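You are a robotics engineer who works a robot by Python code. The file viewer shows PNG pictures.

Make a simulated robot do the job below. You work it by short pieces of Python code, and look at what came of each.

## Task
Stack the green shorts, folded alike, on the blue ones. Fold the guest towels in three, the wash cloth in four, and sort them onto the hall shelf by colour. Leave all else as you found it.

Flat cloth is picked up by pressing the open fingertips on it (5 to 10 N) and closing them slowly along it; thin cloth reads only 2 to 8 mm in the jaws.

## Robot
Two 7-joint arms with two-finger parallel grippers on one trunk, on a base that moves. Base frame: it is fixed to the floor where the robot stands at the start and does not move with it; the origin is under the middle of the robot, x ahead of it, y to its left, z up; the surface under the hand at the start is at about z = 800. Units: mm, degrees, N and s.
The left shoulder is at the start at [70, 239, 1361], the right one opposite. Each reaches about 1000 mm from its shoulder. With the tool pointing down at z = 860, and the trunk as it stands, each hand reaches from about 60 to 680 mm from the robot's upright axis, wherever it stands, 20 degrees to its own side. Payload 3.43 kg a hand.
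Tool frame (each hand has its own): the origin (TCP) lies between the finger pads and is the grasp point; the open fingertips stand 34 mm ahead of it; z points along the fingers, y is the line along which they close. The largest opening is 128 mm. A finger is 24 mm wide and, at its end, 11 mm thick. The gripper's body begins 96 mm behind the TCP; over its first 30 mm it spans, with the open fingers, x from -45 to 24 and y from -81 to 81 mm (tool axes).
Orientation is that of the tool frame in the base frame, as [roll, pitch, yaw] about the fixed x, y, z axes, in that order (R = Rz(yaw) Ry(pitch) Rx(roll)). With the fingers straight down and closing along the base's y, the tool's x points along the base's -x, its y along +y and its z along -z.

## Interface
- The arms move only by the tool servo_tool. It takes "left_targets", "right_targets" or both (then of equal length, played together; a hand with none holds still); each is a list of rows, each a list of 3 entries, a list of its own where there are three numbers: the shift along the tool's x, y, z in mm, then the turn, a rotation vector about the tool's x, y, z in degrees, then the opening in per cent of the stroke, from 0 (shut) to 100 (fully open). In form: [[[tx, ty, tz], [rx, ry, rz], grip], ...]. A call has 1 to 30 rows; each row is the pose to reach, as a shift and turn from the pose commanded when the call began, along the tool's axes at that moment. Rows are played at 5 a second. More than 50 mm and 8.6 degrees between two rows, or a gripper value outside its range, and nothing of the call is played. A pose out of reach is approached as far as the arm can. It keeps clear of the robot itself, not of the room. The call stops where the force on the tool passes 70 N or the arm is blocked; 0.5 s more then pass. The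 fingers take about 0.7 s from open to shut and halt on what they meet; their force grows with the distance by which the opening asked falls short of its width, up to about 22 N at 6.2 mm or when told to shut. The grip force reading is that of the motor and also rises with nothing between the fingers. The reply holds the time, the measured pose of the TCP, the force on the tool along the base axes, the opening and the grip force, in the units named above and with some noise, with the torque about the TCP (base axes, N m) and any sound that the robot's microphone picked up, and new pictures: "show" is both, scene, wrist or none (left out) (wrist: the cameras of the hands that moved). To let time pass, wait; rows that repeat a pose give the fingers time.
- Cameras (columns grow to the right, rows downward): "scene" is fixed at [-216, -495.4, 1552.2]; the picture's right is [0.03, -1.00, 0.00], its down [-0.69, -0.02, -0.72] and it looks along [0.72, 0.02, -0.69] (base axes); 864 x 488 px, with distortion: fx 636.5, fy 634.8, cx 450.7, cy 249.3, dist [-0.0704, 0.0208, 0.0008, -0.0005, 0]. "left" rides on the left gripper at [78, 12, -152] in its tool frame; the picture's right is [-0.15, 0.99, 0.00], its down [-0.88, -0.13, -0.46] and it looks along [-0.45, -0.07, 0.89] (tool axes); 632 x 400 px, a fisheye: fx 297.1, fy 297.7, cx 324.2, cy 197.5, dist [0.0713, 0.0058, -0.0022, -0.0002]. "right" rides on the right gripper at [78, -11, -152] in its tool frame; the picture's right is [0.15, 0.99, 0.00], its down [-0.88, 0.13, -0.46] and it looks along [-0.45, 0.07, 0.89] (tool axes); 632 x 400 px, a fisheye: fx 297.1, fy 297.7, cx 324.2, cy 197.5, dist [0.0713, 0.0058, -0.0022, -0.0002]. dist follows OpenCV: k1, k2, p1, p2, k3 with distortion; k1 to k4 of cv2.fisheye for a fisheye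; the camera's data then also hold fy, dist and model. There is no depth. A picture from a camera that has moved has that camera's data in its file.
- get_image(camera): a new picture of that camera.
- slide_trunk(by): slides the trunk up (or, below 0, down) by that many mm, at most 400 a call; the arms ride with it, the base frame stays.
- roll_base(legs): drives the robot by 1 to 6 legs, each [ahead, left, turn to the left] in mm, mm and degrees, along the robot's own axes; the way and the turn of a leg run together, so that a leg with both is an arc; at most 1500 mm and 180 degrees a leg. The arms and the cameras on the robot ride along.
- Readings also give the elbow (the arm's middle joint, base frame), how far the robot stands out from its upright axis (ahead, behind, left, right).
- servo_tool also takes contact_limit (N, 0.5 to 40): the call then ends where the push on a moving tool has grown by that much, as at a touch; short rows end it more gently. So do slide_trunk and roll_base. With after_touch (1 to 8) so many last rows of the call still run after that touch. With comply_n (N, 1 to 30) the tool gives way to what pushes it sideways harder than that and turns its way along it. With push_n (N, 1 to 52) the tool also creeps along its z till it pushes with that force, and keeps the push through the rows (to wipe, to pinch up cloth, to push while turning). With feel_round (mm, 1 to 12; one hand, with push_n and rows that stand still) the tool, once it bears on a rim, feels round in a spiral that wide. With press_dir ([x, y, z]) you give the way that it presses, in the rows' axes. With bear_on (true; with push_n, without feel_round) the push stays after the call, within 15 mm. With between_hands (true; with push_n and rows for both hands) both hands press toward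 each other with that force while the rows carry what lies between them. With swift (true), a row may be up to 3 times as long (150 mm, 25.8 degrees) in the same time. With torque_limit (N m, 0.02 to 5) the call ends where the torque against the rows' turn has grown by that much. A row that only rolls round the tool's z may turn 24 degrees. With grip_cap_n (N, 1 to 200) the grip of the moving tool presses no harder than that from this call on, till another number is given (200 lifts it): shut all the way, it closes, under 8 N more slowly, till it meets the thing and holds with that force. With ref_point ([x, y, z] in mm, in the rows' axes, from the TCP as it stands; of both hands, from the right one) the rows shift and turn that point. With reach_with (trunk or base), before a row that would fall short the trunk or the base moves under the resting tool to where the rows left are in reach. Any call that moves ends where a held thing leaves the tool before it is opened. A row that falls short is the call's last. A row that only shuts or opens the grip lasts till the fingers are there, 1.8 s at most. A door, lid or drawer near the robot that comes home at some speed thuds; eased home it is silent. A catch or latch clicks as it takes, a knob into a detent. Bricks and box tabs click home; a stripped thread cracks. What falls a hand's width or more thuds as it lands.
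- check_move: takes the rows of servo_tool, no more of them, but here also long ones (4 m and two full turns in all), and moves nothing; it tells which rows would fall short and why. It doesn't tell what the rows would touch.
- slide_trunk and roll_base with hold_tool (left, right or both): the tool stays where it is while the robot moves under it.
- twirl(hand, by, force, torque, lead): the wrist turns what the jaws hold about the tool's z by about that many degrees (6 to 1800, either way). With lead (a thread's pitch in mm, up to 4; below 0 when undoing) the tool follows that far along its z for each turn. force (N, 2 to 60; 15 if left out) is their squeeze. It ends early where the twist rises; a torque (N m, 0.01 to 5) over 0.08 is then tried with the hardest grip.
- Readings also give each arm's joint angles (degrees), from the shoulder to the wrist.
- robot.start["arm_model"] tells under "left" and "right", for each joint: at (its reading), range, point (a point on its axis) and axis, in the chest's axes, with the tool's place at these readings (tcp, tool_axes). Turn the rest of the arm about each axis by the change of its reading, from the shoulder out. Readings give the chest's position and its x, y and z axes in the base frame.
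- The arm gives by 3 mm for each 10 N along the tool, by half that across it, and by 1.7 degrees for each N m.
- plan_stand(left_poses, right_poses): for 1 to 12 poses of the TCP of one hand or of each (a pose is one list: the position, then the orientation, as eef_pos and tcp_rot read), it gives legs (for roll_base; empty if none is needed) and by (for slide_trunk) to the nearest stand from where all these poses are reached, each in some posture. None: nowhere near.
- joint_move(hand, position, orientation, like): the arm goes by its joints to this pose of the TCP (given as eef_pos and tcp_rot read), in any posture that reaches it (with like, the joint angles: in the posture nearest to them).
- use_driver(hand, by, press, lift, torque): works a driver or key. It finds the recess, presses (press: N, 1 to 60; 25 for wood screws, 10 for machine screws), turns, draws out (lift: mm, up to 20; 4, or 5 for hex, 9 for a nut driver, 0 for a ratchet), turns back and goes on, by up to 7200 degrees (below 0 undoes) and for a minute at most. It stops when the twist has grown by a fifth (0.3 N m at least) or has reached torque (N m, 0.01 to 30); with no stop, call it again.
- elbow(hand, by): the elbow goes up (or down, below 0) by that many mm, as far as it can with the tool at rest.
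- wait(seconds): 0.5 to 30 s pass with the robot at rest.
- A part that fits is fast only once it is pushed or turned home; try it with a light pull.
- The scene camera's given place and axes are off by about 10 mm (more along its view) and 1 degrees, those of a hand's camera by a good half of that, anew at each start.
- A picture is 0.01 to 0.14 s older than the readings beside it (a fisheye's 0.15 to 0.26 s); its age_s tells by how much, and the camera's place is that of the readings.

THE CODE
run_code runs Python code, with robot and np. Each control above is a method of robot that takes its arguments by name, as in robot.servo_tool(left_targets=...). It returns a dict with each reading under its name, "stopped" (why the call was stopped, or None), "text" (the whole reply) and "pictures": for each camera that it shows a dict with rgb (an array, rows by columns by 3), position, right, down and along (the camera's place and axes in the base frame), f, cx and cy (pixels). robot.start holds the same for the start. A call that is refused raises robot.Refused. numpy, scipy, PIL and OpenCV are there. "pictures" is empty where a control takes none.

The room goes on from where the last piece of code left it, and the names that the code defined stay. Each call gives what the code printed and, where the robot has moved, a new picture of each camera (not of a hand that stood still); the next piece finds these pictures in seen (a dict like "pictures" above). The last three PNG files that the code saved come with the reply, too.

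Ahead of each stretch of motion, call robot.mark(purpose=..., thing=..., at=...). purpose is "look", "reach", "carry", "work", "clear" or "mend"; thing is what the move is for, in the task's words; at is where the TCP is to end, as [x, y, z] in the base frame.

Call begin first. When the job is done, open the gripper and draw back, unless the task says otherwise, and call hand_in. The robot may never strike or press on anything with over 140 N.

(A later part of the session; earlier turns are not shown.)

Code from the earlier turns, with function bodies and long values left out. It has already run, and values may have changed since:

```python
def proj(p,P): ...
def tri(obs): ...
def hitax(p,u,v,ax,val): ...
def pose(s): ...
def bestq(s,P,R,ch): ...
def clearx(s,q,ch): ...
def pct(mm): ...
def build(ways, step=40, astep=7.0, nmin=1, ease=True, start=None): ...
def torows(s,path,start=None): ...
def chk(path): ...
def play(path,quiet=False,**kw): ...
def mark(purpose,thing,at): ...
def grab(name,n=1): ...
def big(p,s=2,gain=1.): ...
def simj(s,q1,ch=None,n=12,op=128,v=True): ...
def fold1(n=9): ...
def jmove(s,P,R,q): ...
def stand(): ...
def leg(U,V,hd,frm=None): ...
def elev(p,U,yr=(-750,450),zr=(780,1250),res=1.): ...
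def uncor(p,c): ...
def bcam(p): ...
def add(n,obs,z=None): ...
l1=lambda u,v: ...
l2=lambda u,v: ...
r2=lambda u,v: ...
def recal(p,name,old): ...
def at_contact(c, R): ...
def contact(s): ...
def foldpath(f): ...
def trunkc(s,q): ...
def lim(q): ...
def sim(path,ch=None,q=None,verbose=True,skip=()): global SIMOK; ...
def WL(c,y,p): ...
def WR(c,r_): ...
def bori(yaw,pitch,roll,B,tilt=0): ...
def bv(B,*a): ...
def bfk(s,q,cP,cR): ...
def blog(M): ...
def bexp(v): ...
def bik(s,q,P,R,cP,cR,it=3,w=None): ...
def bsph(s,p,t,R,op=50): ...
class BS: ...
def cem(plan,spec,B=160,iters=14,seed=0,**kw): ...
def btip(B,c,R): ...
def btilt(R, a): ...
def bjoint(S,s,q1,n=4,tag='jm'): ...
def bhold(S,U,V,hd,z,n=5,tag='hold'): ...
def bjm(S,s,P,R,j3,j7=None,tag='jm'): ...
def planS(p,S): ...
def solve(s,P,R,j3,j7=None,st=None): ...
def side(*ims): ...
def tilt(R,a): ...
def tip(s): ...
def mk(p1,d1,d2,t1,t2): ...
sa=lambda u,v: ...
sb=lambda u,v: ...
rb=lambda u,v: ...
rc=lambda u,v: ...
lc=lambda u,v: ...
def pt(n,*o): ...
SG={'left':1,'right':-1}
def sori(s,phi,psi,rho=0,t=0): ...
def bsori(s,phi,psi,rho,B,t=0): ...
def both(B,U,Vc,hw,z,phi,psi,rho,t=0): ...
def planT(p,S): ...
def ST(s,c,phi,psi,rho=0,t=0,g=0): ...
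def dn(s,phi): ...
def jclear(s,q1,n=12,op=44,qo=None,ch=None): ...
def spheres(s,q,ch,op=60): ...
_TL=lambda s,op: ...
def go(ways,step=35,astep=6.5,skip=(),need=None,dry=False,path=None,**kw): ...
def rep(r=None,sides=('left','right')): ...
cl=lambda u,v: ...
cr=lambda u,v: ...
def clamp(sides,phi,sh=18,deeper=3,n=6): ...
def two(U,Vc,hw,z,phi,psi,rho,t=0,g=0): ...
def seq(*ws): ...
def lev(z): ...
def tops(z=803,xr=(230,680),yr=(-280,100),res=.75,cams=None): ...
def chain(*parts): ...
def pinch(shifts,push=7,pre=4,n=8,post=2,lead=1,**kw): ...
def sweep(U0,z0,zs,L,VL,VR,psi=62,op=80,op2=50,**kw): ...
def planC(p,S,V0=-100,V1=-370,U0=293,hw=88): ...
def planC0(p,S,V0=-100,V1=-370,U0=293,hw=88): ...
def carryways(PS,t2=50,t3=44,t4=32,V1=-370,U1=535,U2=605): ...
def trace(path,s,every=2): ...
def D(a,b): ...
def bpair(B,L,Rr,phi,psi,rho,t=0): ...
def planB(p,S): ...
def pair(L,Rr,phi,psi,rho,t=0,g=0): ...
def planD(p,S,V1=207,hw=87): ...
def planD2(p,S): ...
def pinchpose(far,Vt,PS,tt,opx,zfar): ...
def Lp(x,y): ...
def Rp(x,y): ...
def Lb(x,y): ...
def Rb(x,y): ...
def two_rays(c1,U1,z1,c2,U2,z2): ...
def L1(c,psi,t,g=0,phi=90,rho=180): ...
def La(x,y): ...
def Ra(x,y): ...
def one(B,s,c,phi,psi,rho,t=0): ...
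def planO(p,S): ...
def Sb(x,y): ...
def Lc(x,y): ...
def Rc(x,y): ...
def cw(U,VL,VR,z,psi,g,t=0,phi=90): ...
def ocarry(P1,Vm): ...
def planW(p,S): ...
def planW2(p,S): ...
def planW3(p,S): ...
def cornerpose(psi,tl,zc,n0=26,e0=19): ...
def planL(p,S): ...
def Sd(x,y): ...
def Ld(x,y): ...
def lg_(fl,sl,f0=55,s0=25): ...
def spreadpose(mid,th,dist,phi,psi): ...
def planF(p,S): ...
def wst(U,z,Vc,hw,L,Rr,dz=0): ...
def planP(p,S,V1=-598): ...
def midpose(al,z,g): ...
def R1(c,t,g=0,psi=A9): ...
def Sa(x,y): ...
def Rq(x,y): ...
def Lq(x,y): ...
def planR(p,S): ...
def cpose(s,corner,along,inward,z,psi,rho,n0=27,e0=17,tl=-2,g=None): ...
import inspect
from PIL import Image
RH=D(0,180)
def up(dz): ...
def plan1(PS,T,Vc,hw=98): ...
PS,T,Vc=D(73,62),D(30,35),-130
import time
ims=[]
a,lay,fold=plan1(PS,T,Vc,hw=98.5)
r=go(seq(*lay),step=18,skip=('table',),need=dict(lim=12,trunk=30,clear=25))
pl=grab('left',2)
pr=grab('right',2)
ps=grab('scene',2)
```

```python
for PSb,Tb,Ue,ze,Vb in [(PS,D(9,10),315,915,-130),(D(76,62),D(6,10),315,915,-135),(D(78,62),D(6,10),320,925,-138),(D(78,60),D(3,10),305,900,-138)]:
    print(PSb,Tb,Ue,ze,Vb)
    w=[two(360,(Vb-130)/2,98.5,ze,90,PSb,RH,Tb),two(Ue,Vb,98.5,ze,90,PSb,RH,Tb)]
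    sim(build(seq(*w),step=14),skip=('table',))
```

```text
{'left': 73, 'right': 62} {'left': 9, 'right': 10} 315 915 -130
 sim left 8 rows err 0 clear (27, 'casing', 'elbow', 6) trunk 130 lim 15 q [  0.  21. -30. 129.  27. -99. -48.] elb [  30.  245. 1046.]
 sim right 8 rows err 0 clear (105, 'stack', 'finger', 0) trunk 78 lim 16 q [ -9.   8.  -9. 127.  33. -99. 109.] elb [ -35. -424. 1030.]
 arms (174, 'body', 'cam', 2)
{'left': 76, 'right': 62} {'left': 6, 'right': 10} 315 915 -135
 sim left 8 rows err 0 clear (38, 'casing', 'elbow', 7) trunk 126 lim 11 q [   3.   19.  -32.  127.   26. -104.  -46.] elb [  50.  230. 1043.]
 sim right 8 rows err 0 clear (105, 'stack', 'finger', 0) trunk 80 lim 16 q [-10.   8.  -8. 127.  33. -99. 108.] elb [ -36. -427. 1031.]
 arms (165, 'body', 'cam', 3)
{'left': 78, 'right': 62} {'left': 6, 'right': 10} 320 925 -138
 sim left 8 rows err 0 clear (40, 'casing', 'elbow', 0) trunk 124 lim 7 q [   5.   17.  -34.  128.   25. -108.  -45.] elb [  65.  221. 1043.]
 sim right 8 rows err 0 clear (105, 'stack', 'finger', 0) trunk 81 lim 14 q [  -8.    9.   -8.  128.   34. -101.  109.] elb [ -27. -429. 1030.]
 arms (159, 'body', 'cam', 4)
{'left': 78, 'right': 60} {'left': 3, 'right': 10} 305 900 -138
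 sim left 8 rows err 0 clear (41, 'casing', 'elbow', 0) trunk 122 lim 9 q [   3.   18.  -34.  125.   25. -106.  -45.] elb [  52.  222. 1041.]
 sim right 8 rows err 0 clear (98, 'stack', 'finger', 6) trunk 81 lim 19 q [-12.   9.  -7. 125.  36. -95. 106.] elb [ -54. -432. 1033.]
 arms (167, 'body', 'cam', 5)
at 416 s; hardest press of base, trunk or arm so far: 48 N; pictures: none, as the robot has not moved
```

```python
PSb,Tb=D(76,61),D(8,10)
w=[two(360,-133,98.5,910,90,PSb,RH,Tb),two(308,-135,98.5,910,90,PSb,RH,Tb)]
mark('work','wash cloth: draw it straight on the table',w[-1]['right'][0])
r=go(seq(*w),step=13,skip=('table',),need=dict(lim=12,trunk=30,clear=25))
rep(r)
pl=grab('left',2);pr=grab('right',2);ps=grab('scene',2)
tops(z=802,xr=(250,600),yr=(-300,40),res=.6)
side(Image.fromarray(pl['rgb'].astype('uint8')),Image.fromarray(pr['rgb'].astype('uint8'))).resize((1896,600),Image.BICUBIC).save('b.png')
```

```text
sim left 9 rows err 0 clear (36, 'casing', 'elbow', 7) trunk 126 lim 13 q [   1.   19.  -33.  128.   24. -102.  -46.] elb [  35.  235. 1043.]
 sim right 9 rows err 0 clear (104, 'stack', 'finger', 0) trunk 80 lim 17 q [-11.   9.  -7. 127.  34. -97. 107.] elb [ -46. -429. 1032.]
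 arms (168, 'body', 'cam', 4)
left tcp [305.9 -28.8 944.7] tip [310.6 -37.  912. ] F [ 0.2 -2.7  0.1] op 2.6 gf 21.6 q [   1.   19.  -33.  129.   24. -102.  -46.] elb [  33.  233. 1045.] (36, 'casing', 'elbow')
right tcp [ 300.5 -249.9  939.3] tip [ 305.6 -233.6  909.9] F [-0.5  3.5 -0.5] op 2.0 gf 2.6 q [-11.   9.  -8. 128.  34. -97. 108.] elb [ -48. -434. 1032.] (109, 'stack', 'finger')
left tcp [305.9 -28.8 944.7] tip [310.6 -37.  912. ] F [ 0.2 -2.7  0.1] op 2.6 gf 21.6 q [   1.   19.  -33.  129.   24. -102.  -46.] elb [  33.  233. 1045.] (36, 'casing', 'elbow')
right tcp [ 300.5 -249.9  939.3] tip [ 305.6 -233.6  909.9] F [-0.5  3.5 -0.5] op 2.0 gf 2.6 q [-11.   9.  -8. 128.  34. -97. 108.] elb [ -48. -434. 1032.] (109, 'stack', 'finger')
at 419 s; hardest press of base, trunk or arm so far: 48 N; pictures: scene, right, left, a.png, b.png
```

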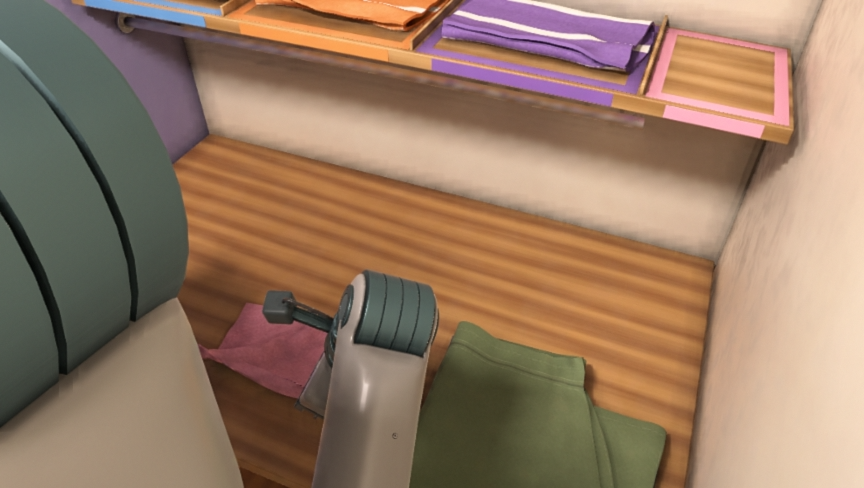

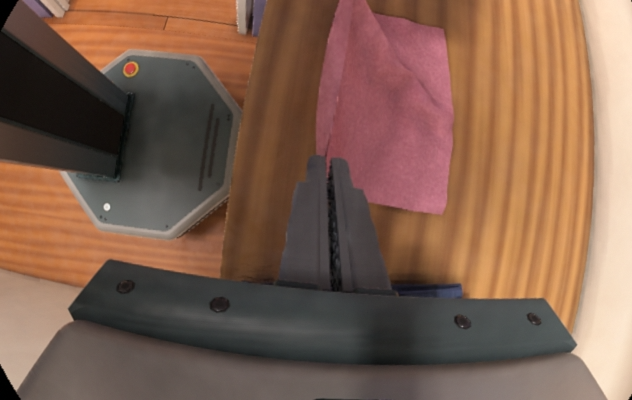

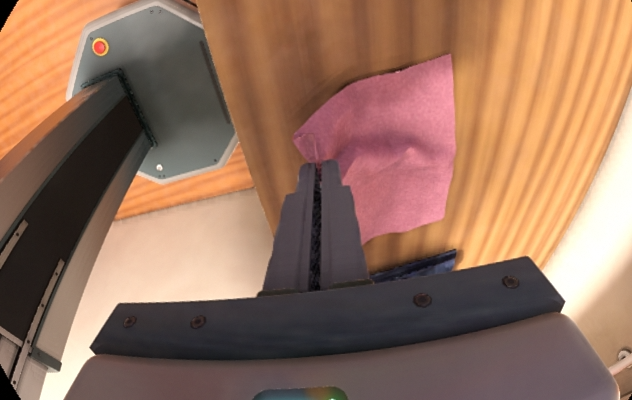

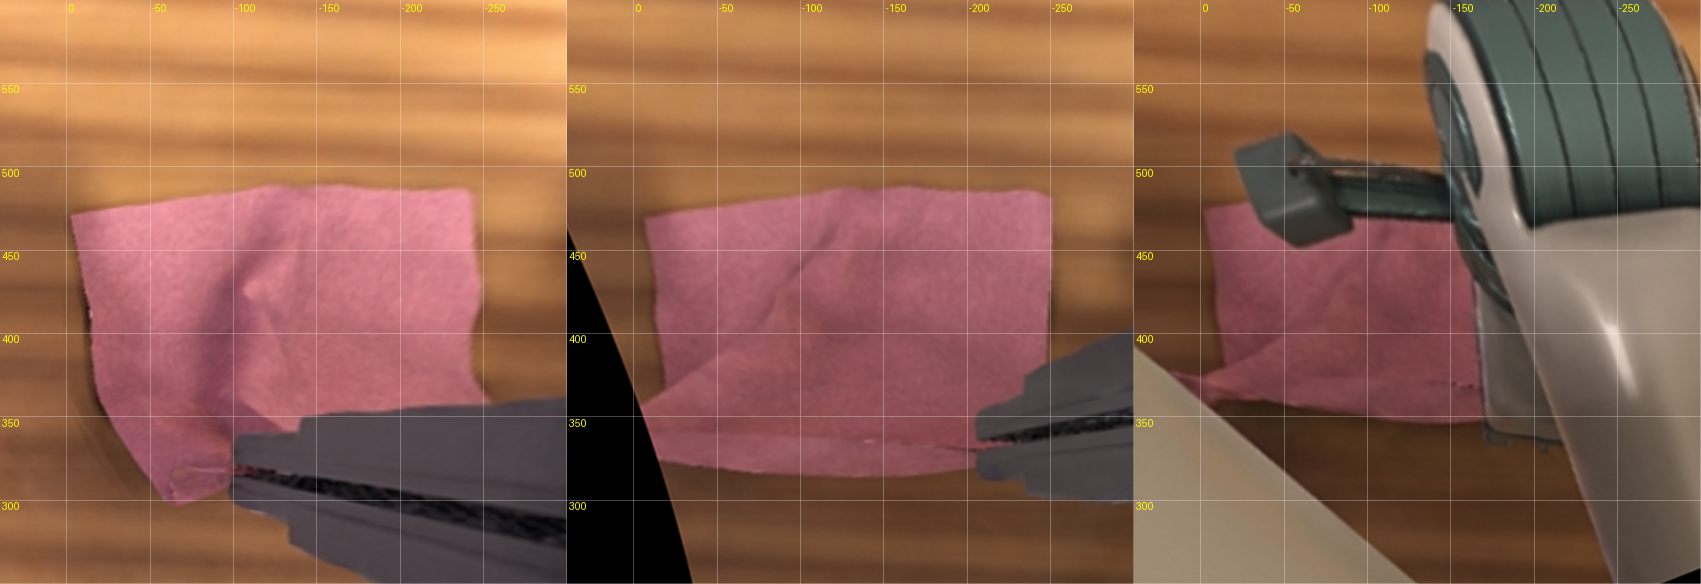

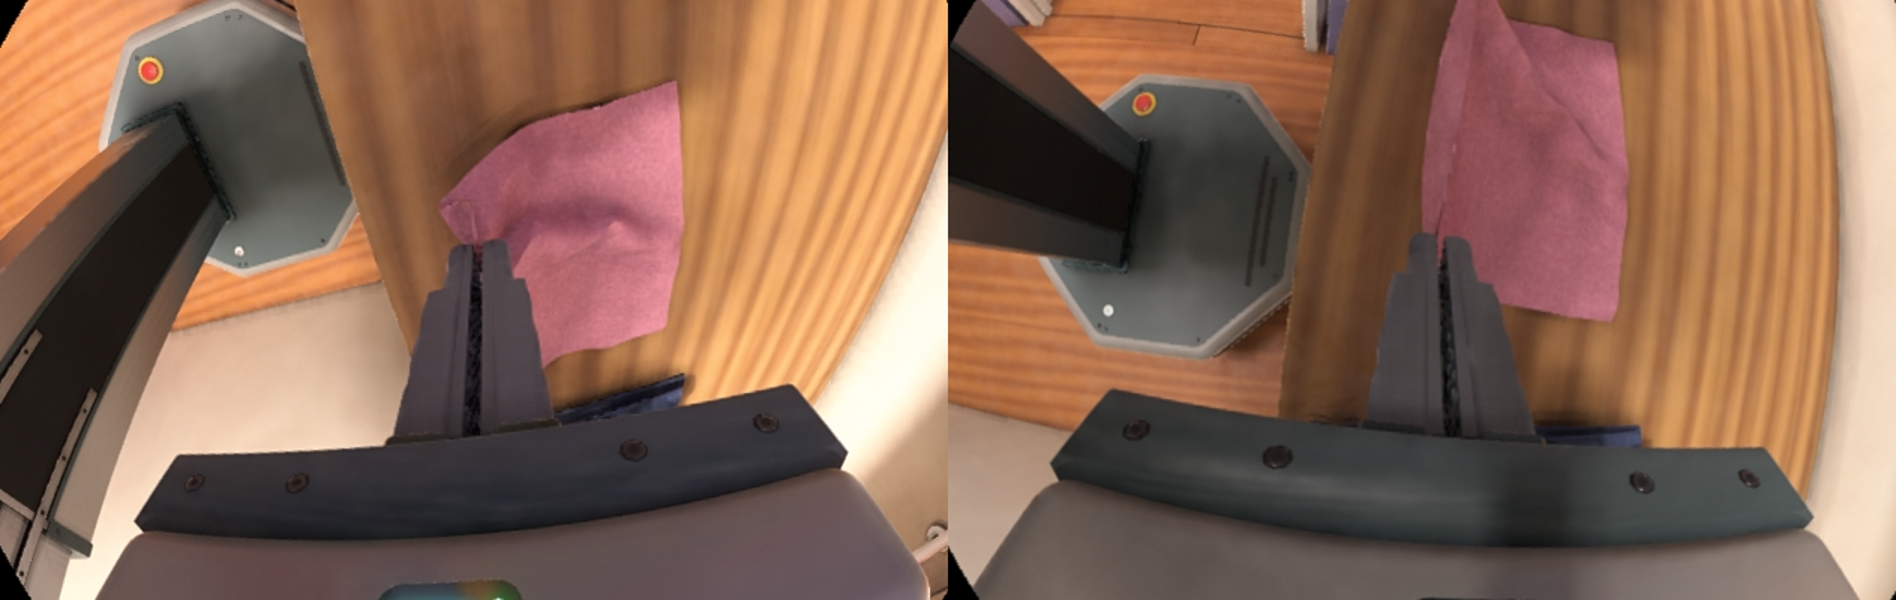

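```python
PSf=D(73,61)
fw=[two(D(345,348),-132,98.5,D(908,910),90,D(76,61),RH,D(8,9)),
    two(D(385,395),-130,98.5,D(893,898),90,D(75,61),RH,D(6,6)),
    two(D(422,438),-129,98.5,D(860,865),90,D(74,61),RH,D(2,2)),
    two(D(446,466),-128.5,98.5,D(818,820),90,PSf,RH,D(-4,-4))]
mark('work','wash cloth: fold in half',fw[-1]['right'][0])
r=go(seq(*fw),step=17,skip=('table',),need=dict(lim=12,trunk=30,clear=25))
rep(r)
pl=grab('left',2);pr=grab('right',2);ps=grab('scene',2)
tops(z=804,xr=(300,560),yr=(-300,40),res=.6)
side(Image.fromarray(pl['rgb'].astype('uint8')),Image.fromarray(pr['rgb'].astype('uint8'))).resize((1896,600),Image.BICUBIC).save('b.png')
```

```text
sim left 13 rows err 0 clear (38, 'casing', 'elbow', 0) trunk 125 lim 13 q [ 18.  13. -29.  88.  37. -93. -61.] elb [ 158.  193. 1062.]
 sim right 13 rows err 0 clear (64, 'stack', 'body', 12) trunk 82 lim 15 q [ 15.   5.  -9.  82.  37. -95. 102.] elb [ 147. -404. 1052.]
 arms (167, 'body', 'cam', 0)
left tcp [447.5 -20.3 850.1] tip [445.1 -30.1 817.6] F [ 0.3 -3.1 -0.1] op 2.6 gf 22.5 q [ 18.  14. -29.  89.  37. -93. -60.] elb [ 158.  196. 1061.] (70, 'casing', 'elbow')
right tcp [ 469.2 -243.8  849.6] tip [ 467.3 -227.1  820.1] F [-1.2  3.1  0.4] op 2.3 gf 1.8 q [ 15.   5.  -9.  83.  37. -95. 102.] elb [ 143. -404. 1047.] (66, 'stack', 'body')
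left tcp [447.5 -20.3 850.1] tip [445.1 -30.1 817.6] F [ 0.3 -3.1 -0.1] op 2.6 gf 22.5 q [ 18.  14. -29.  89.  37. -93. -60.] elb [ 158.  196. 1061.] (70, 'casing', 'elbow')
right tcp [ 469.2 -243.8  849.6] tip [ 467.3 -227.1  820.1] F [-1.2  3.1  0.4] op 2.3 gf 1.8 q [ 15.   5.  -9.  83.  37. -95. 102.] elb [ 143. -404. 1047.] (66, 'stack', 'body')
at 422 s; hardest press of base, trunk or arm so far: 48 N; pictures: scene, right, left, a.png, b.png
```

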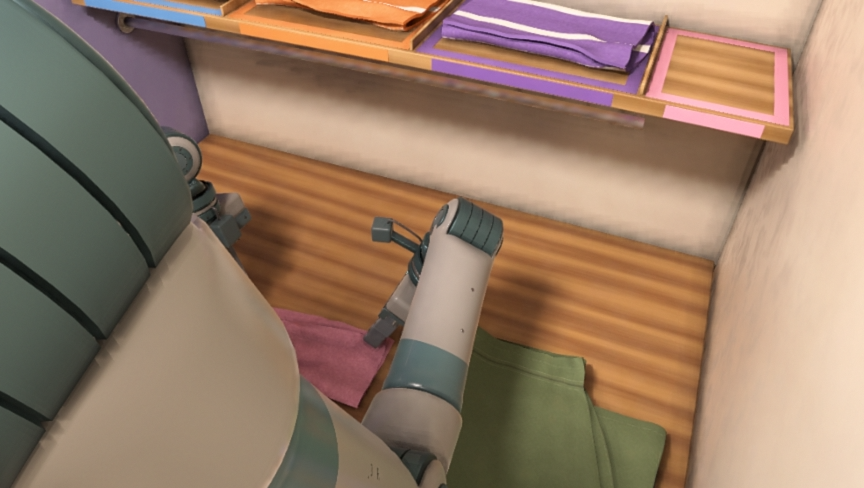

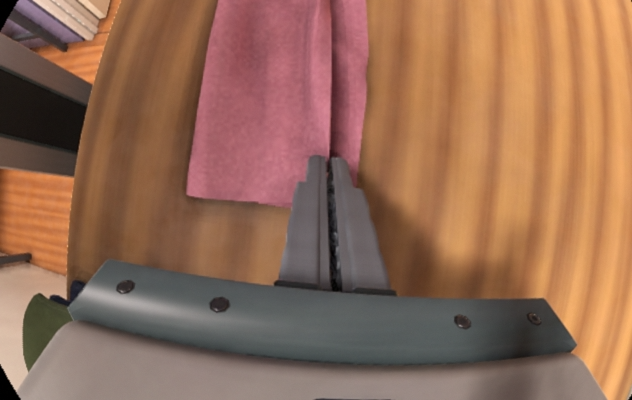

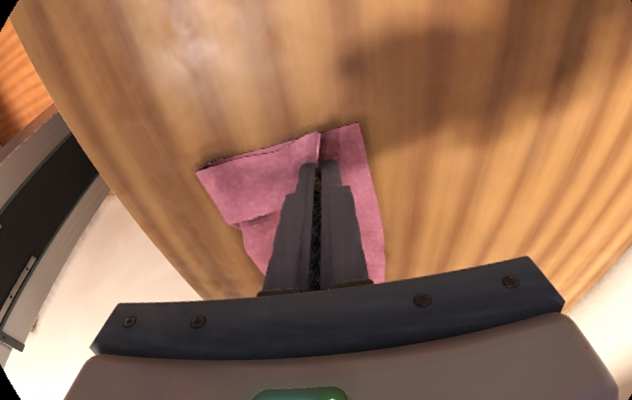

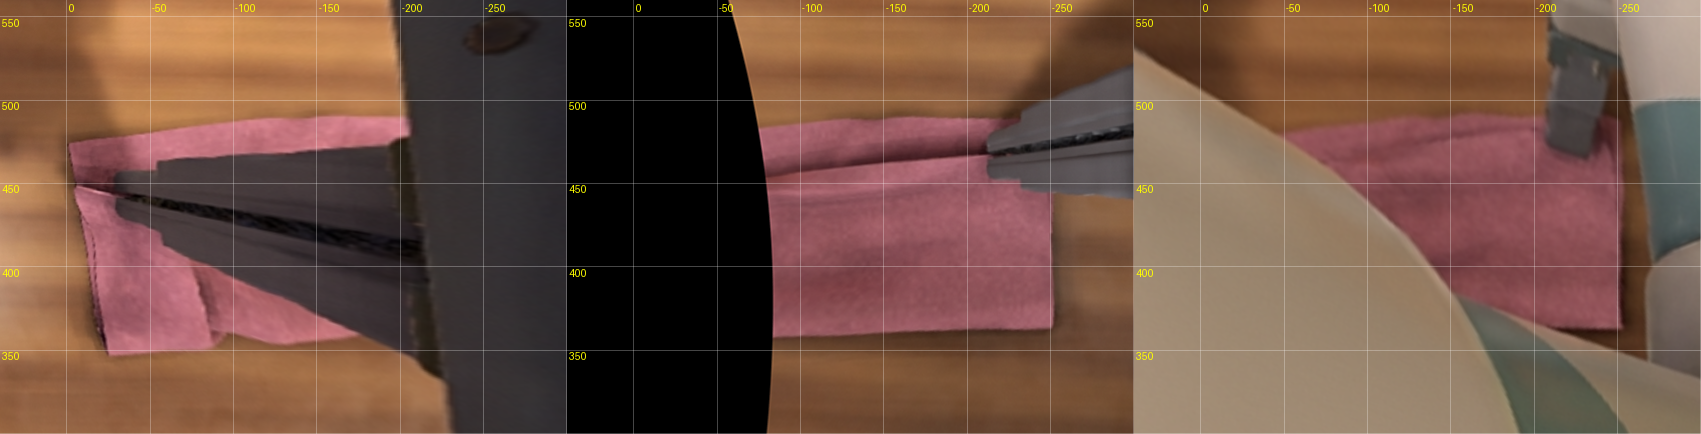

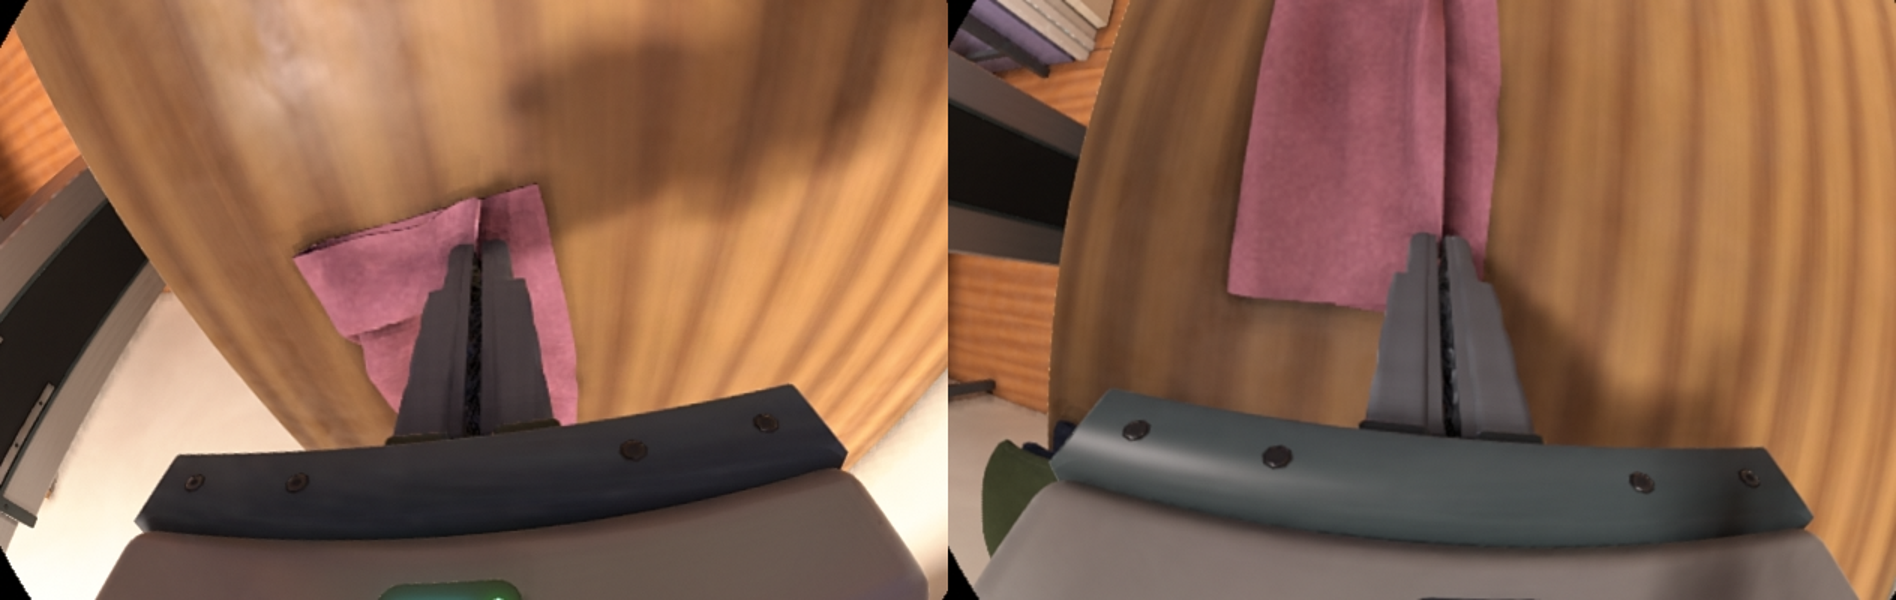

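```python
def camof(s,P,R):
    sg=SG[s]
    pos=P+R@np.array([78,12 if s=='left' else -11,-152.])
    rt=R@np.array([-.15*sg,.99,0]); dn_=R@np.array([-.88,-.13*sg,-.46]); al=R@np.array([-.45,-.07*sg,.89])
    p=dict(pl if s=='left' else pr); p.update(position=pos,right=rt,down=dn_,along=al); return p
YAW=3.2
cen=np.array([426,-127,0.])
def midpose(al,z,g,yaw=None):
    yaw=YAW if yaw is None else yaw
    R=sori('right',yaw,90-al,0); return (at_contact(cen+[0,0,z]-np.array([np.cos(np.radians(yaw)),np.sin(np.radians(yaw)),0])*(12*np.cos(np.radians(al))*.5),R),R,g)
def sh(d,g): return {s:(pose(s)[0]+np.array(d[s] if isinstance(d,dict) else d,float),pose(s)[1],g) for s in SG}
for LP in [ST('left',[560,70,900],50,70,0,0,pct(30)),ST('left',[560,40,880],80,62,0,0,pct(30)),ST('left',[570,20,870],100,62,0,0,pct(30))]:
    c=camof('left',*LP[:2]); print('cam',c['position'].round(),[np.round(proj(c,np.array(x,float))) for x in([488,-127,815],[355,-127,815],[474,-2,803],[488,-251,803])])
    w1={'left':ST('left',[495,-8,858],90,70,0,0,pct(30)),'right':ST('right',[478,-205,862],75,68,180,0,pct(40))}
    w2={'left':LP,'right':midpose(9,850,pct(70))}
    p=chain((seq(sh([9,0,2],pct(24)),sh([22,0,14],pct(30))),dict(step=6,ease=False)),(seq(w1,w2),dict(step=25,astep=7)))
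    sim(p,skip=('table',))
c=camof('right',*midpose(9,850,0)[:2]); print(c['position'])
```

```text
cam [ 481.  183. 1048.] [array([188., 210.]), array([ 87., 174.]), array([206., 124.]), array([174., 249.])]
 sim left 25 rows err 0 clear (48, 'casing', 'elbow', 15) trunk 130 lim 21 q [ 21.  14. -13.  92.  30. -93. -34.] elb [ 179.  209. 1074.]
 sim right 25 rows err 0 clear (64, 'stack', 'body', 0) trunk 79 lim 16 q [ 28.  10. -59.  96.  21. -96.  57.] elb [ 215. -416. 1083.]
 arms (108, 'body', 'body', 24)
cam [ 545.  196. 1008.] [array([258., 221.]), array([160., 223.]), array([227., 143.]), array([270., 253.])]
 sim left 25 rows err 0 clear (45, 'casing', 'elbow', 20) trunk 130 lim 21 q [ 25.  17. -17.  79.  48. -88. -66.] elb [ 207.  226. 1093.]
 sim right 25 rows err 0 clear (64, 'stack', 'body', 0) trunk 79 lim 16 q [ 28.  10. -59.  96.  21. -96.  57.] elb [ 215. -416. 1083.]
 arms (127, 'body', 'body', 22)
cam [609. 172. 998.] [array([294., 227.]), array([206., 245.]), array([231., 159.]), array([324., 255.])]
 sim left 25 rows err 0 clear (11, 'shelf', 'wrist', 23) trunk 130 lim 21 q [ 34.  15. -23.  64.  53. -91. -86.] elb [ 261.  210. 1124.]
 sim right 25 rows err 0 clear (64, 'stack', 'body', 0) trunk 79 lim 16 q [ 28.  10. -59.  96.  21. -96.  57.] elb [ 215. -416. 1083.]
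 arms (134, 'body', 'body', 21)
[ 326.55991713 -143.57674213 1023.38535666]
at 422 s; hardest press of base, trunk or arm so far: 48 N; pictures: none, as the robot has not moved
```

```python
LP=ST('left',[552,18,874],82,63,0,0,pct(30))
w1={'left':ST('left',[495,-14,855],88,69,0,0,pct(30)),'right':ST('right',[482,-205,862],75,68,180,0,pct(40))}
w2={'left':LP,'right':midpose(9,848,pct(70))}
mark('clear','wash cloth',sh([22,0,14],0)['right'][0])
r=go(seq(sh([9,0,2],pct(24)),sh([22,0,14],pct(30))),step=6,ease=False,skip=('table',),need=dict(lim=12,trunk=30,clear=25))
mark('reach','wash cloth: middle of the half-folded strip',w2['right'][0])
r=go(seq(w1,w2),step=28,astep=7.5,skip=('table',),need=dict(lim=12,trunk=30,clear=25))
rep(r)
pl=grab('left',2);pr=grab('right',2);ps=grab('scene',2)
tops(z=805,xr=(300,560),yr=(-300,40),res=.6)
side(Image.fromarray(pl['rgb'].astype('uint8')),Image.fromarray(pr['rgb'].astype('uint8'))).resize((1896,600),Image.BICUBIC).save('b.png')
```

```text
sim left 5 rows err 0 clear (74, 'casing', 'elbow', 0) trunk 130 lim 21 q [ 21.  13. -29.  86.  38. -94. -60.] elb [ 180.  191. 1070.]
 sim right 5 rows err 0 clear (64, 'stack', 'body', 0) trunk 100 lim 19 q [ 18.   5.  -8.  80.  37. -96. 102.] elb [ 169. -400. 1059.]
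 arms (179, 'body', 'cam', 0)
left tcp [470.  -20.7 863.6] tip [467.5 -30.6 831.2] F [ 0.7 -0.6  0.1] op 29.3 gf 0.1 q [ 20.  13. -28.  86.  38. -94. -61.] elb [ 175.  191. 1073.] (78, 'casing', 'elbow')
right tcp [ 492.6 -243.3  863.2] tip [ 490.4 -226.7  833.6] F [ 0.6 -0.1  0.2] op 29.6 gf 0.0 q [ 18.   5.  -9.  80.  37. -96. 102.] elb [ 169. -399. 1060.] (77, 'stack', 'finger')
 sim left 19 rows err 0 clear (51, 'shelf', 'wrist', 15) trunk 133 lim 21 q [ 25.  15. -18.  80.  46. -89. -66.] elb [ 206.  212. 1089.]
 sim right 19 rows err 0 clear (83, 'stack', 'finger', 0) trunk 79 lim 16 q [ 27.  10. -59.  96.  21. -96.  57.] elb [ 214. -416. 1083.]
 arms (104, 'body', 'body', 16)
left tcp [549.3  34.2 904.1] tip [551.4  18.9 873.8] F [ 0.1 -0.7 -0.2] op 29.3 gf 0.0 q [ 25.  16. -19.  81.  47. -88. -66.] elb [ 201.  216. 1089.] (52, 'casing', 'elbow')
right tcp [ 427.8 -125.7  882.9] tip [ 433.2 -125.6  849.3] F [ 0.5 -0.7  0.1] op 69.4 gf 0.0 q [ 27.  10. -60.  96.  20. -96.  57.] elb [ 212. -415. 1080.] (152, 'stack', 'elbow')
left tcp [549.3  34.2 904.1] tip [551.4  18.9 873.8] F [ 0.1 -0.7 -0.2] op 29.3 gf 0.0 q [ 25.  16. -19.  81.  47. -88. -66.] elb [ 201.  216. 1089.] (52, 'casing', 'elbow')
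right tcp [ 427.8 -125.7  882.9] tip [ 433.2 -125.6  849.3] F [ 0.5 -0.7  0.1] op 69.4 gf 0.0 q [ 27.  10. -60.  96.  20. -96.  57.] elb [ 212. -415. 1080.] (152, 'stack', 'elbow')
at 428 s; hardest press of base, trunk or arm so far: 48 N; pictures: scene, right, left, a.png, b.png
```

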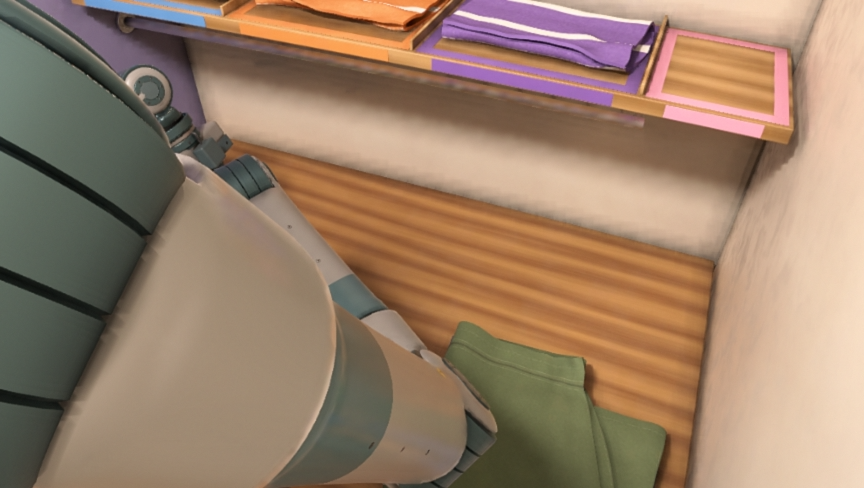

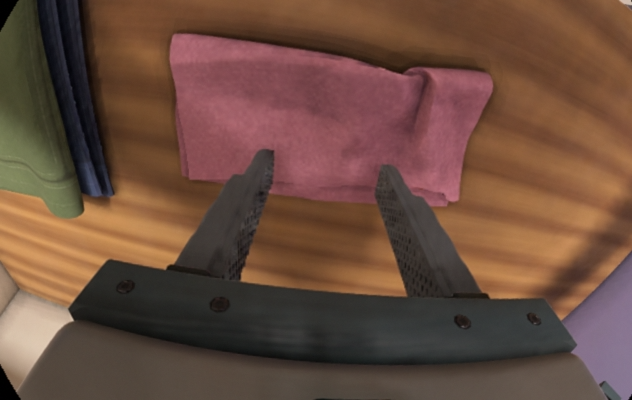

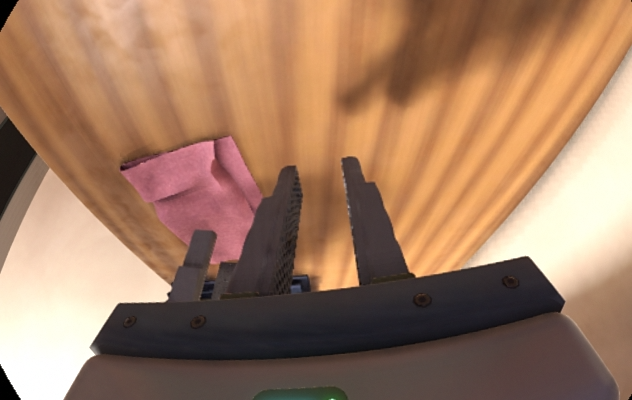

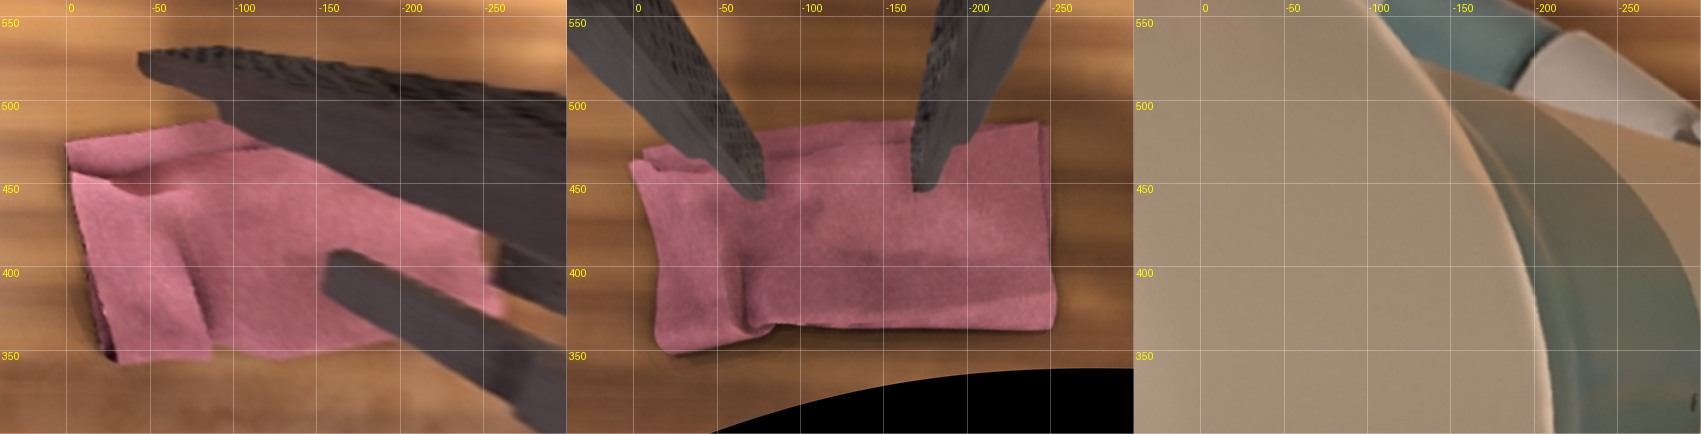

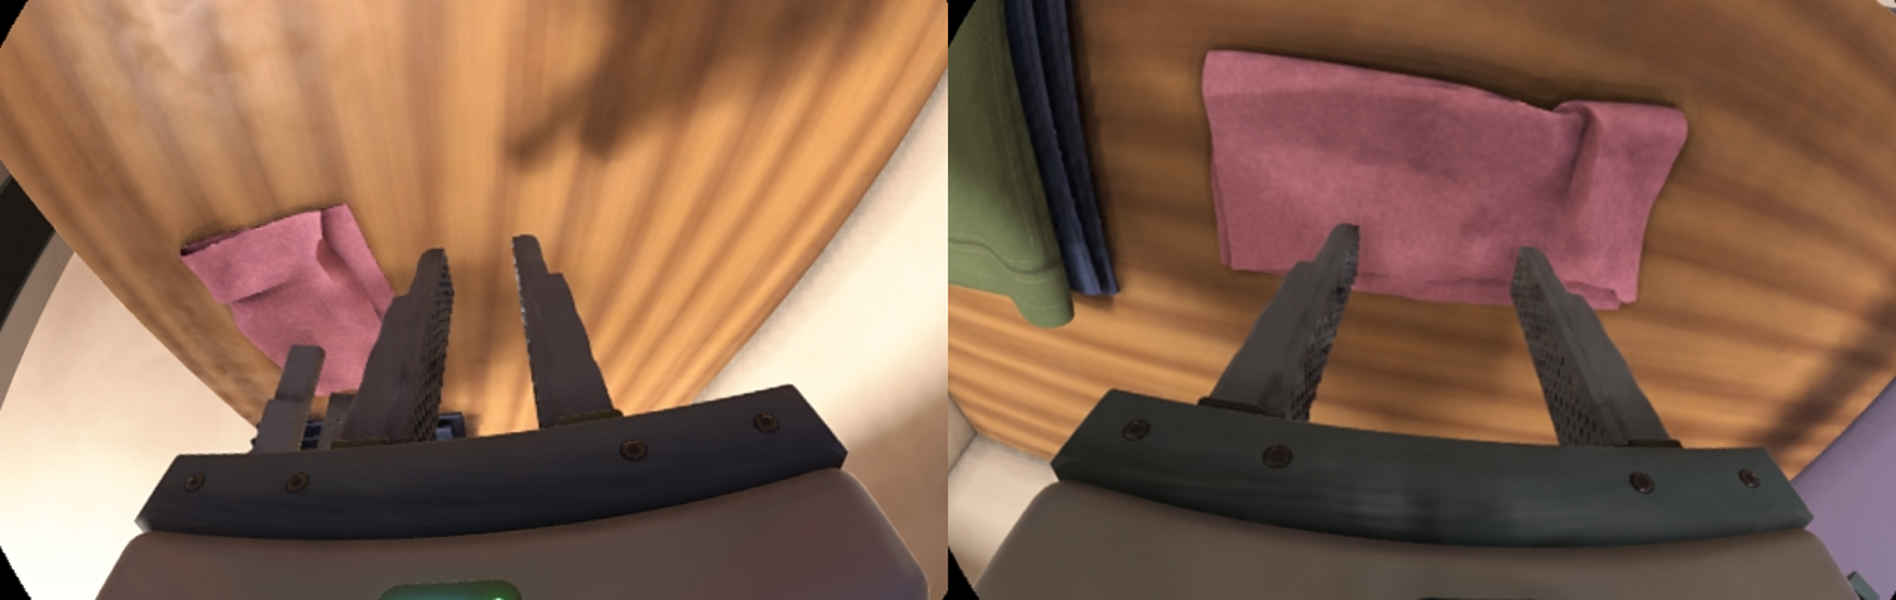

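```python
cen=np.array([427,-127,0.])
w={'right':midpose(9,809,pct(70))}
mark('reach','wash cloth: pinch the middle for the second fold',w['right'][0])
r=go(seq(w),step=14,skip=('table',),need=dict(lim=12,trunk=30,clear=25))
r=pinch({'right':[0,0,0]},push=8,n=14,pre=5,post=5)
rep(r)
print(contact('right'))
pl=grab('left',2);pr=grab('right',2)
b=Image.fromarray(pl['rgb'].astype('uint8')).crop((90,100,330,320)).resize((872,800),Image.BICUBIC)
a=Image.fromarray(pr['rgb'].astype('uint8')).crop((150,0,510,280)).resize((1028,800),Image.BICUBIC)
side(b,a).save('b.png')
```

```text
sim right 4 rows err 0 clear (148, 'stack', 'elbow', 3) trunk 118 lim 20 q [ 26.  10. -60.  90.  20. -90.  56.] elb [ 206. -412. 1077.]
 arms (105, 'body', 'body', 0)
right tcp [ 426.  -127.   844.6] tip [ 431.2 -126.8  811. ] F [-0.3  0.5 -1. ] op 69.4 gf 0.0 q [ 26.  10. -61.  91.  20. -90.  57.] elb [ 203. -418. 1078.] (130, 'table', 'body')
right tcp [ 425.4 -126.5  838.5] tip [ 430.8 -125.9  804.9] F [0.1 1.  8.3] op 10.2 gf 21.0 q [ 26.  10. -61.  90.  20. -89.  56.] elb [ 202. -413. 1076.] (124, 'table', 'body')
left tcp [548.7  33.7 904.4] tip [550.8  18.5 874.1] F [-0.4 -0.6 -0.2] op 29.3 gf 0.0 q [ 25.  16. -19.  81.  47. -88. -65.] elb [ 202.  219. 1089.] (50, 'casing', 'elbow')
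right tcp [ 425.4 -126.5  838.5] tip [ 430.8 -125.9  804.9] F [0.1 1.  8.3] op 10.2 gf 21.0 q [ 26.  10. -61.  90.  20. -89.  56.] elb [ 202. -413. 1076.] (124, 'table', 'body')
[ 419.00249476 -126.56379002  803.0200707 ]
at 437 s; hardest press of base, trunk or arm so far: 48 N; pictures: scene, right, b.png
```

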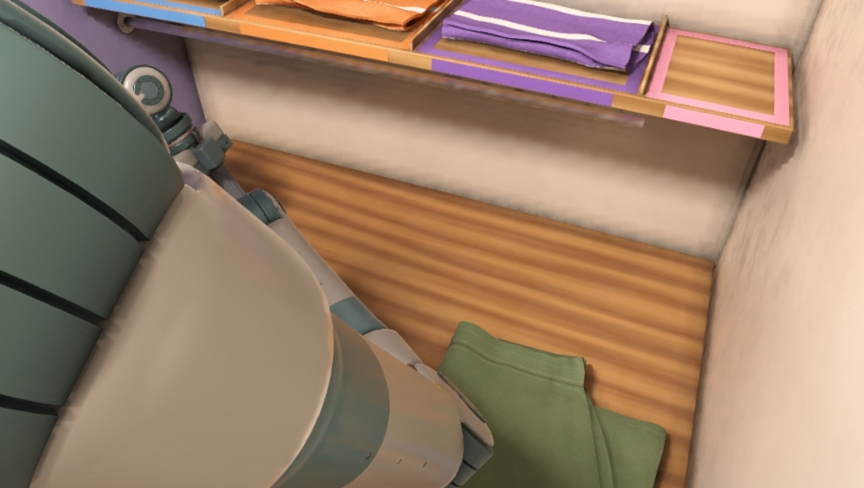

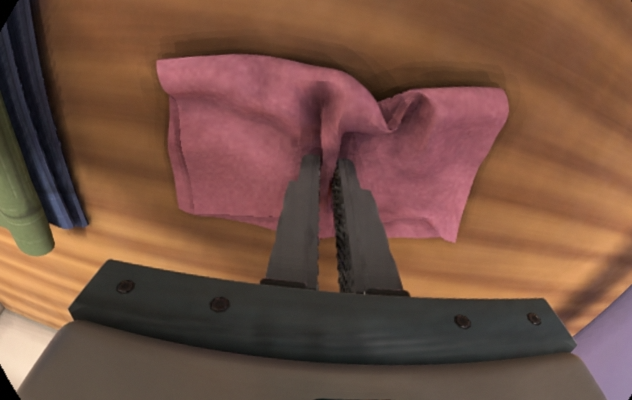

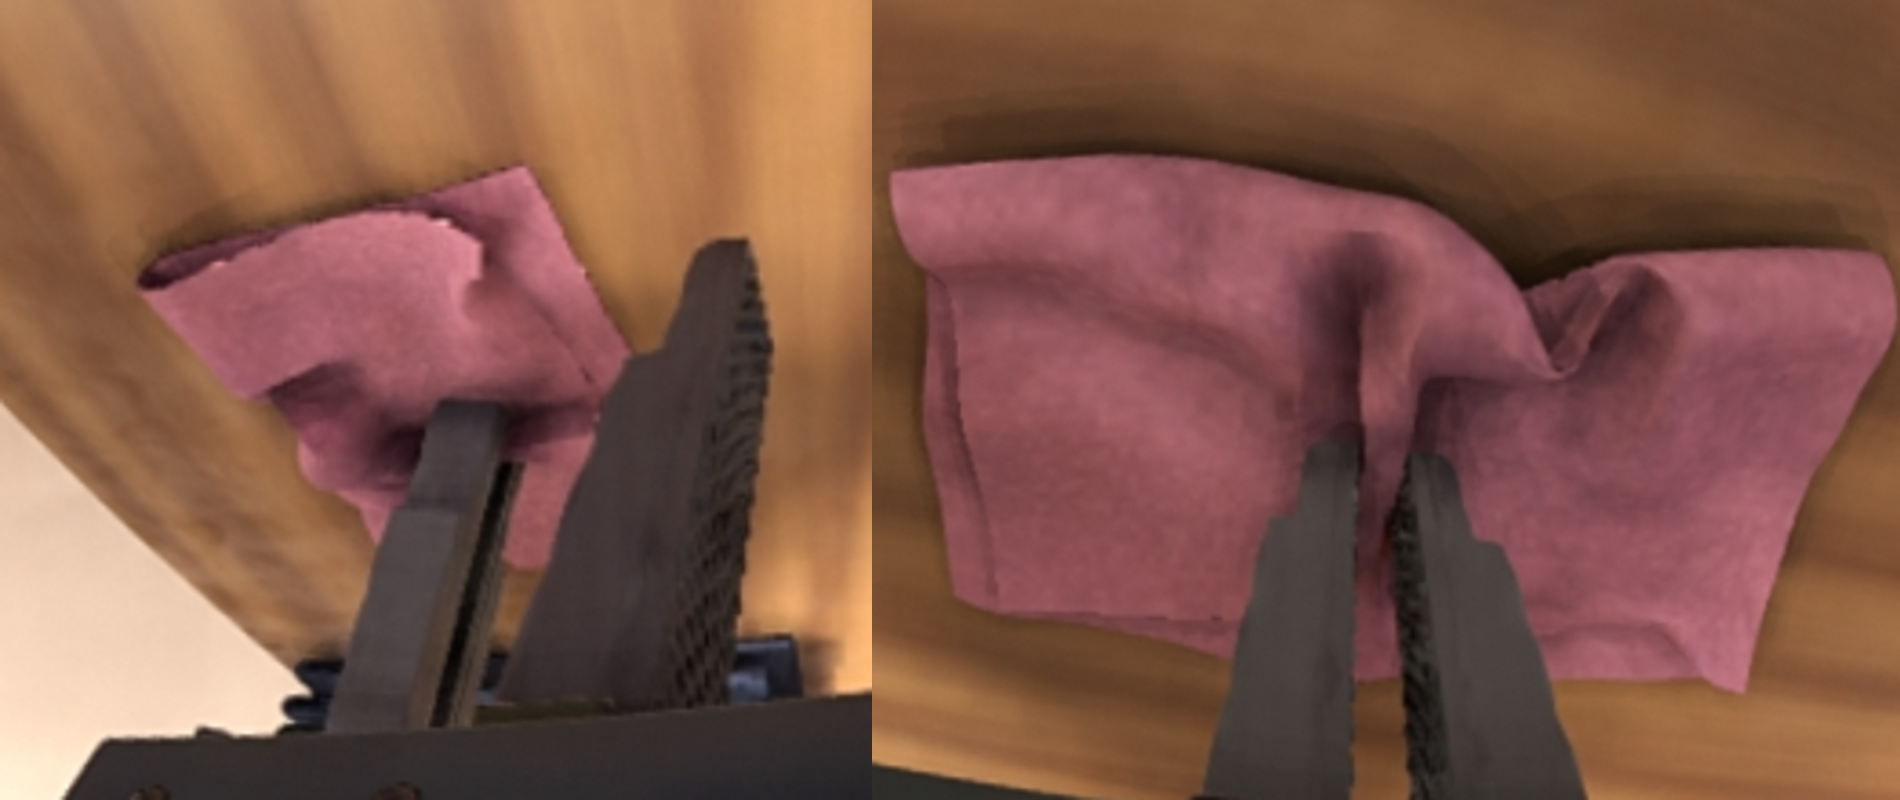

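```python
tops(z=803,xr=(320,540),yr=(-280,30),res=.4,cams=(pl,pr))
```

```text
at 437 s; hardest press of base, trunk or arm so far: 48 N; pictures: a.png
```

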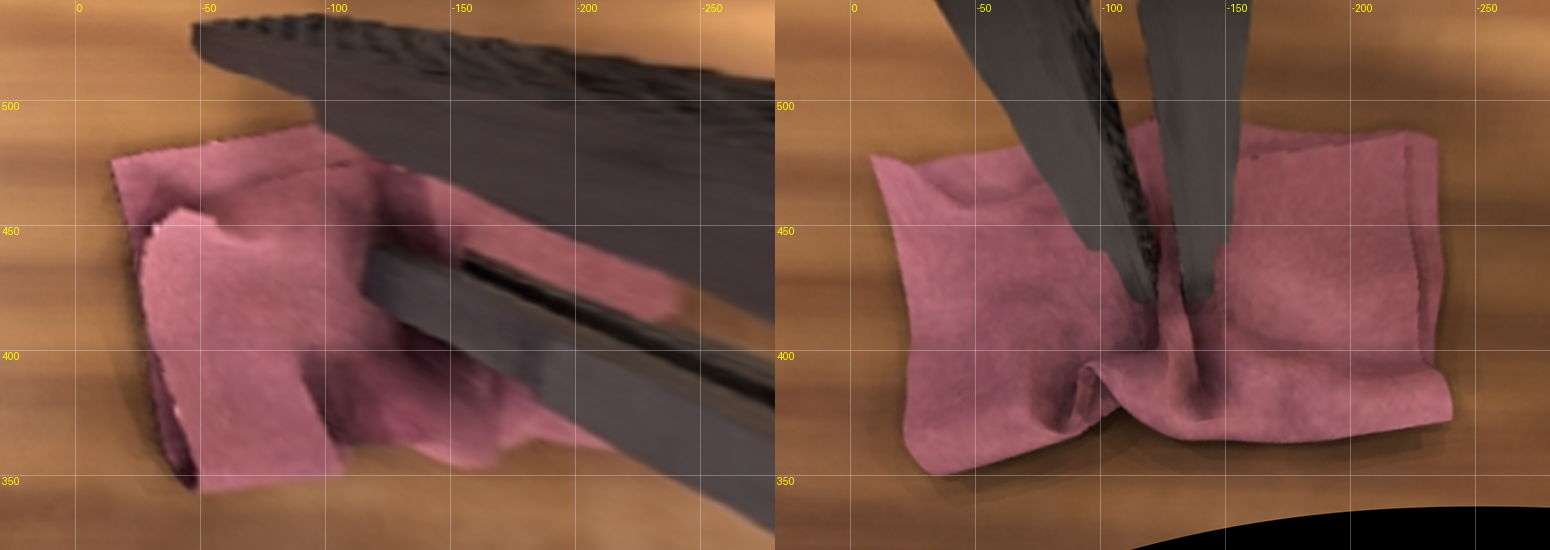

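```python
P,R=pose('right')
mark('work','wash cloth: lift by the middle so the halves close (second fold)',P+[0,0,38])
r=go({'right':[(P+[0,0,38],R,0)]},step=4.2,ease=False,skip=('table',),need=dict(lim=12,trunk=30,clear=25))
rep(r)
pl=grab('left',2);pr=grab('right',2)
b=Image.fromarray(pl['rgb'].astype('uint8')).crop((90,100,330,320)).resize((872,800),Image.BICUBIC)
a=Image.fromarray(pr['rgb'].astype('uint8')).crop((150,0,510,280)).resize((1028,800),Image.BICUBIC)
side(b,a).save('b.png')
tops(z=803,xr=(320,540),yr=(-280,30),res=.4,cams=(pl,pr))
```

```text
sim right 10 rows err 0 clear (149, 'stack', 'elbow', 0) trunk 119 lim 21 q [ 27.  10. -60.  95.  21. -94.  57.] elb [ 211. -418. 1082.]
 arms (109, 'body', 'body', 8)
right tcp [ 426.5 -126.5  872. ] tip [ 431.8 -125.9  838.4] F [ 0.  -0.4  0.3] op 8.7 gf 17.2 q [ 27.  10. -60.  95.  21. -94.  57.] elb [ 212. -419. 1078.] (150, 'stack', 'elbow')
left tcp [548.9  33.7 904.1] tip [551.   18.5 873.8] F [ 0.2 -0.2 -0.3] op 29.3 gf 0.1 q [ 25.  16. -19.  81.  47. -89. -65.] elb [ 202.  219. 1089.] (51, 'casing', 'elbow')
right tcp [ 426.5 -126.5  872. ] tip [ 431.8 -125.9  838.4] F [ 0.  -0.4  0.3] op 8.7 gf 17.2 q [ 27.  10. -60.  95.  21. -94.  57.] elb [ 212. -419. 1078.] (150, 'stack', 'elbow')
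at 440 s; hardest press of base, trunk or arm so far: 48 N; pictures: scene, right, b.png, a.png
```

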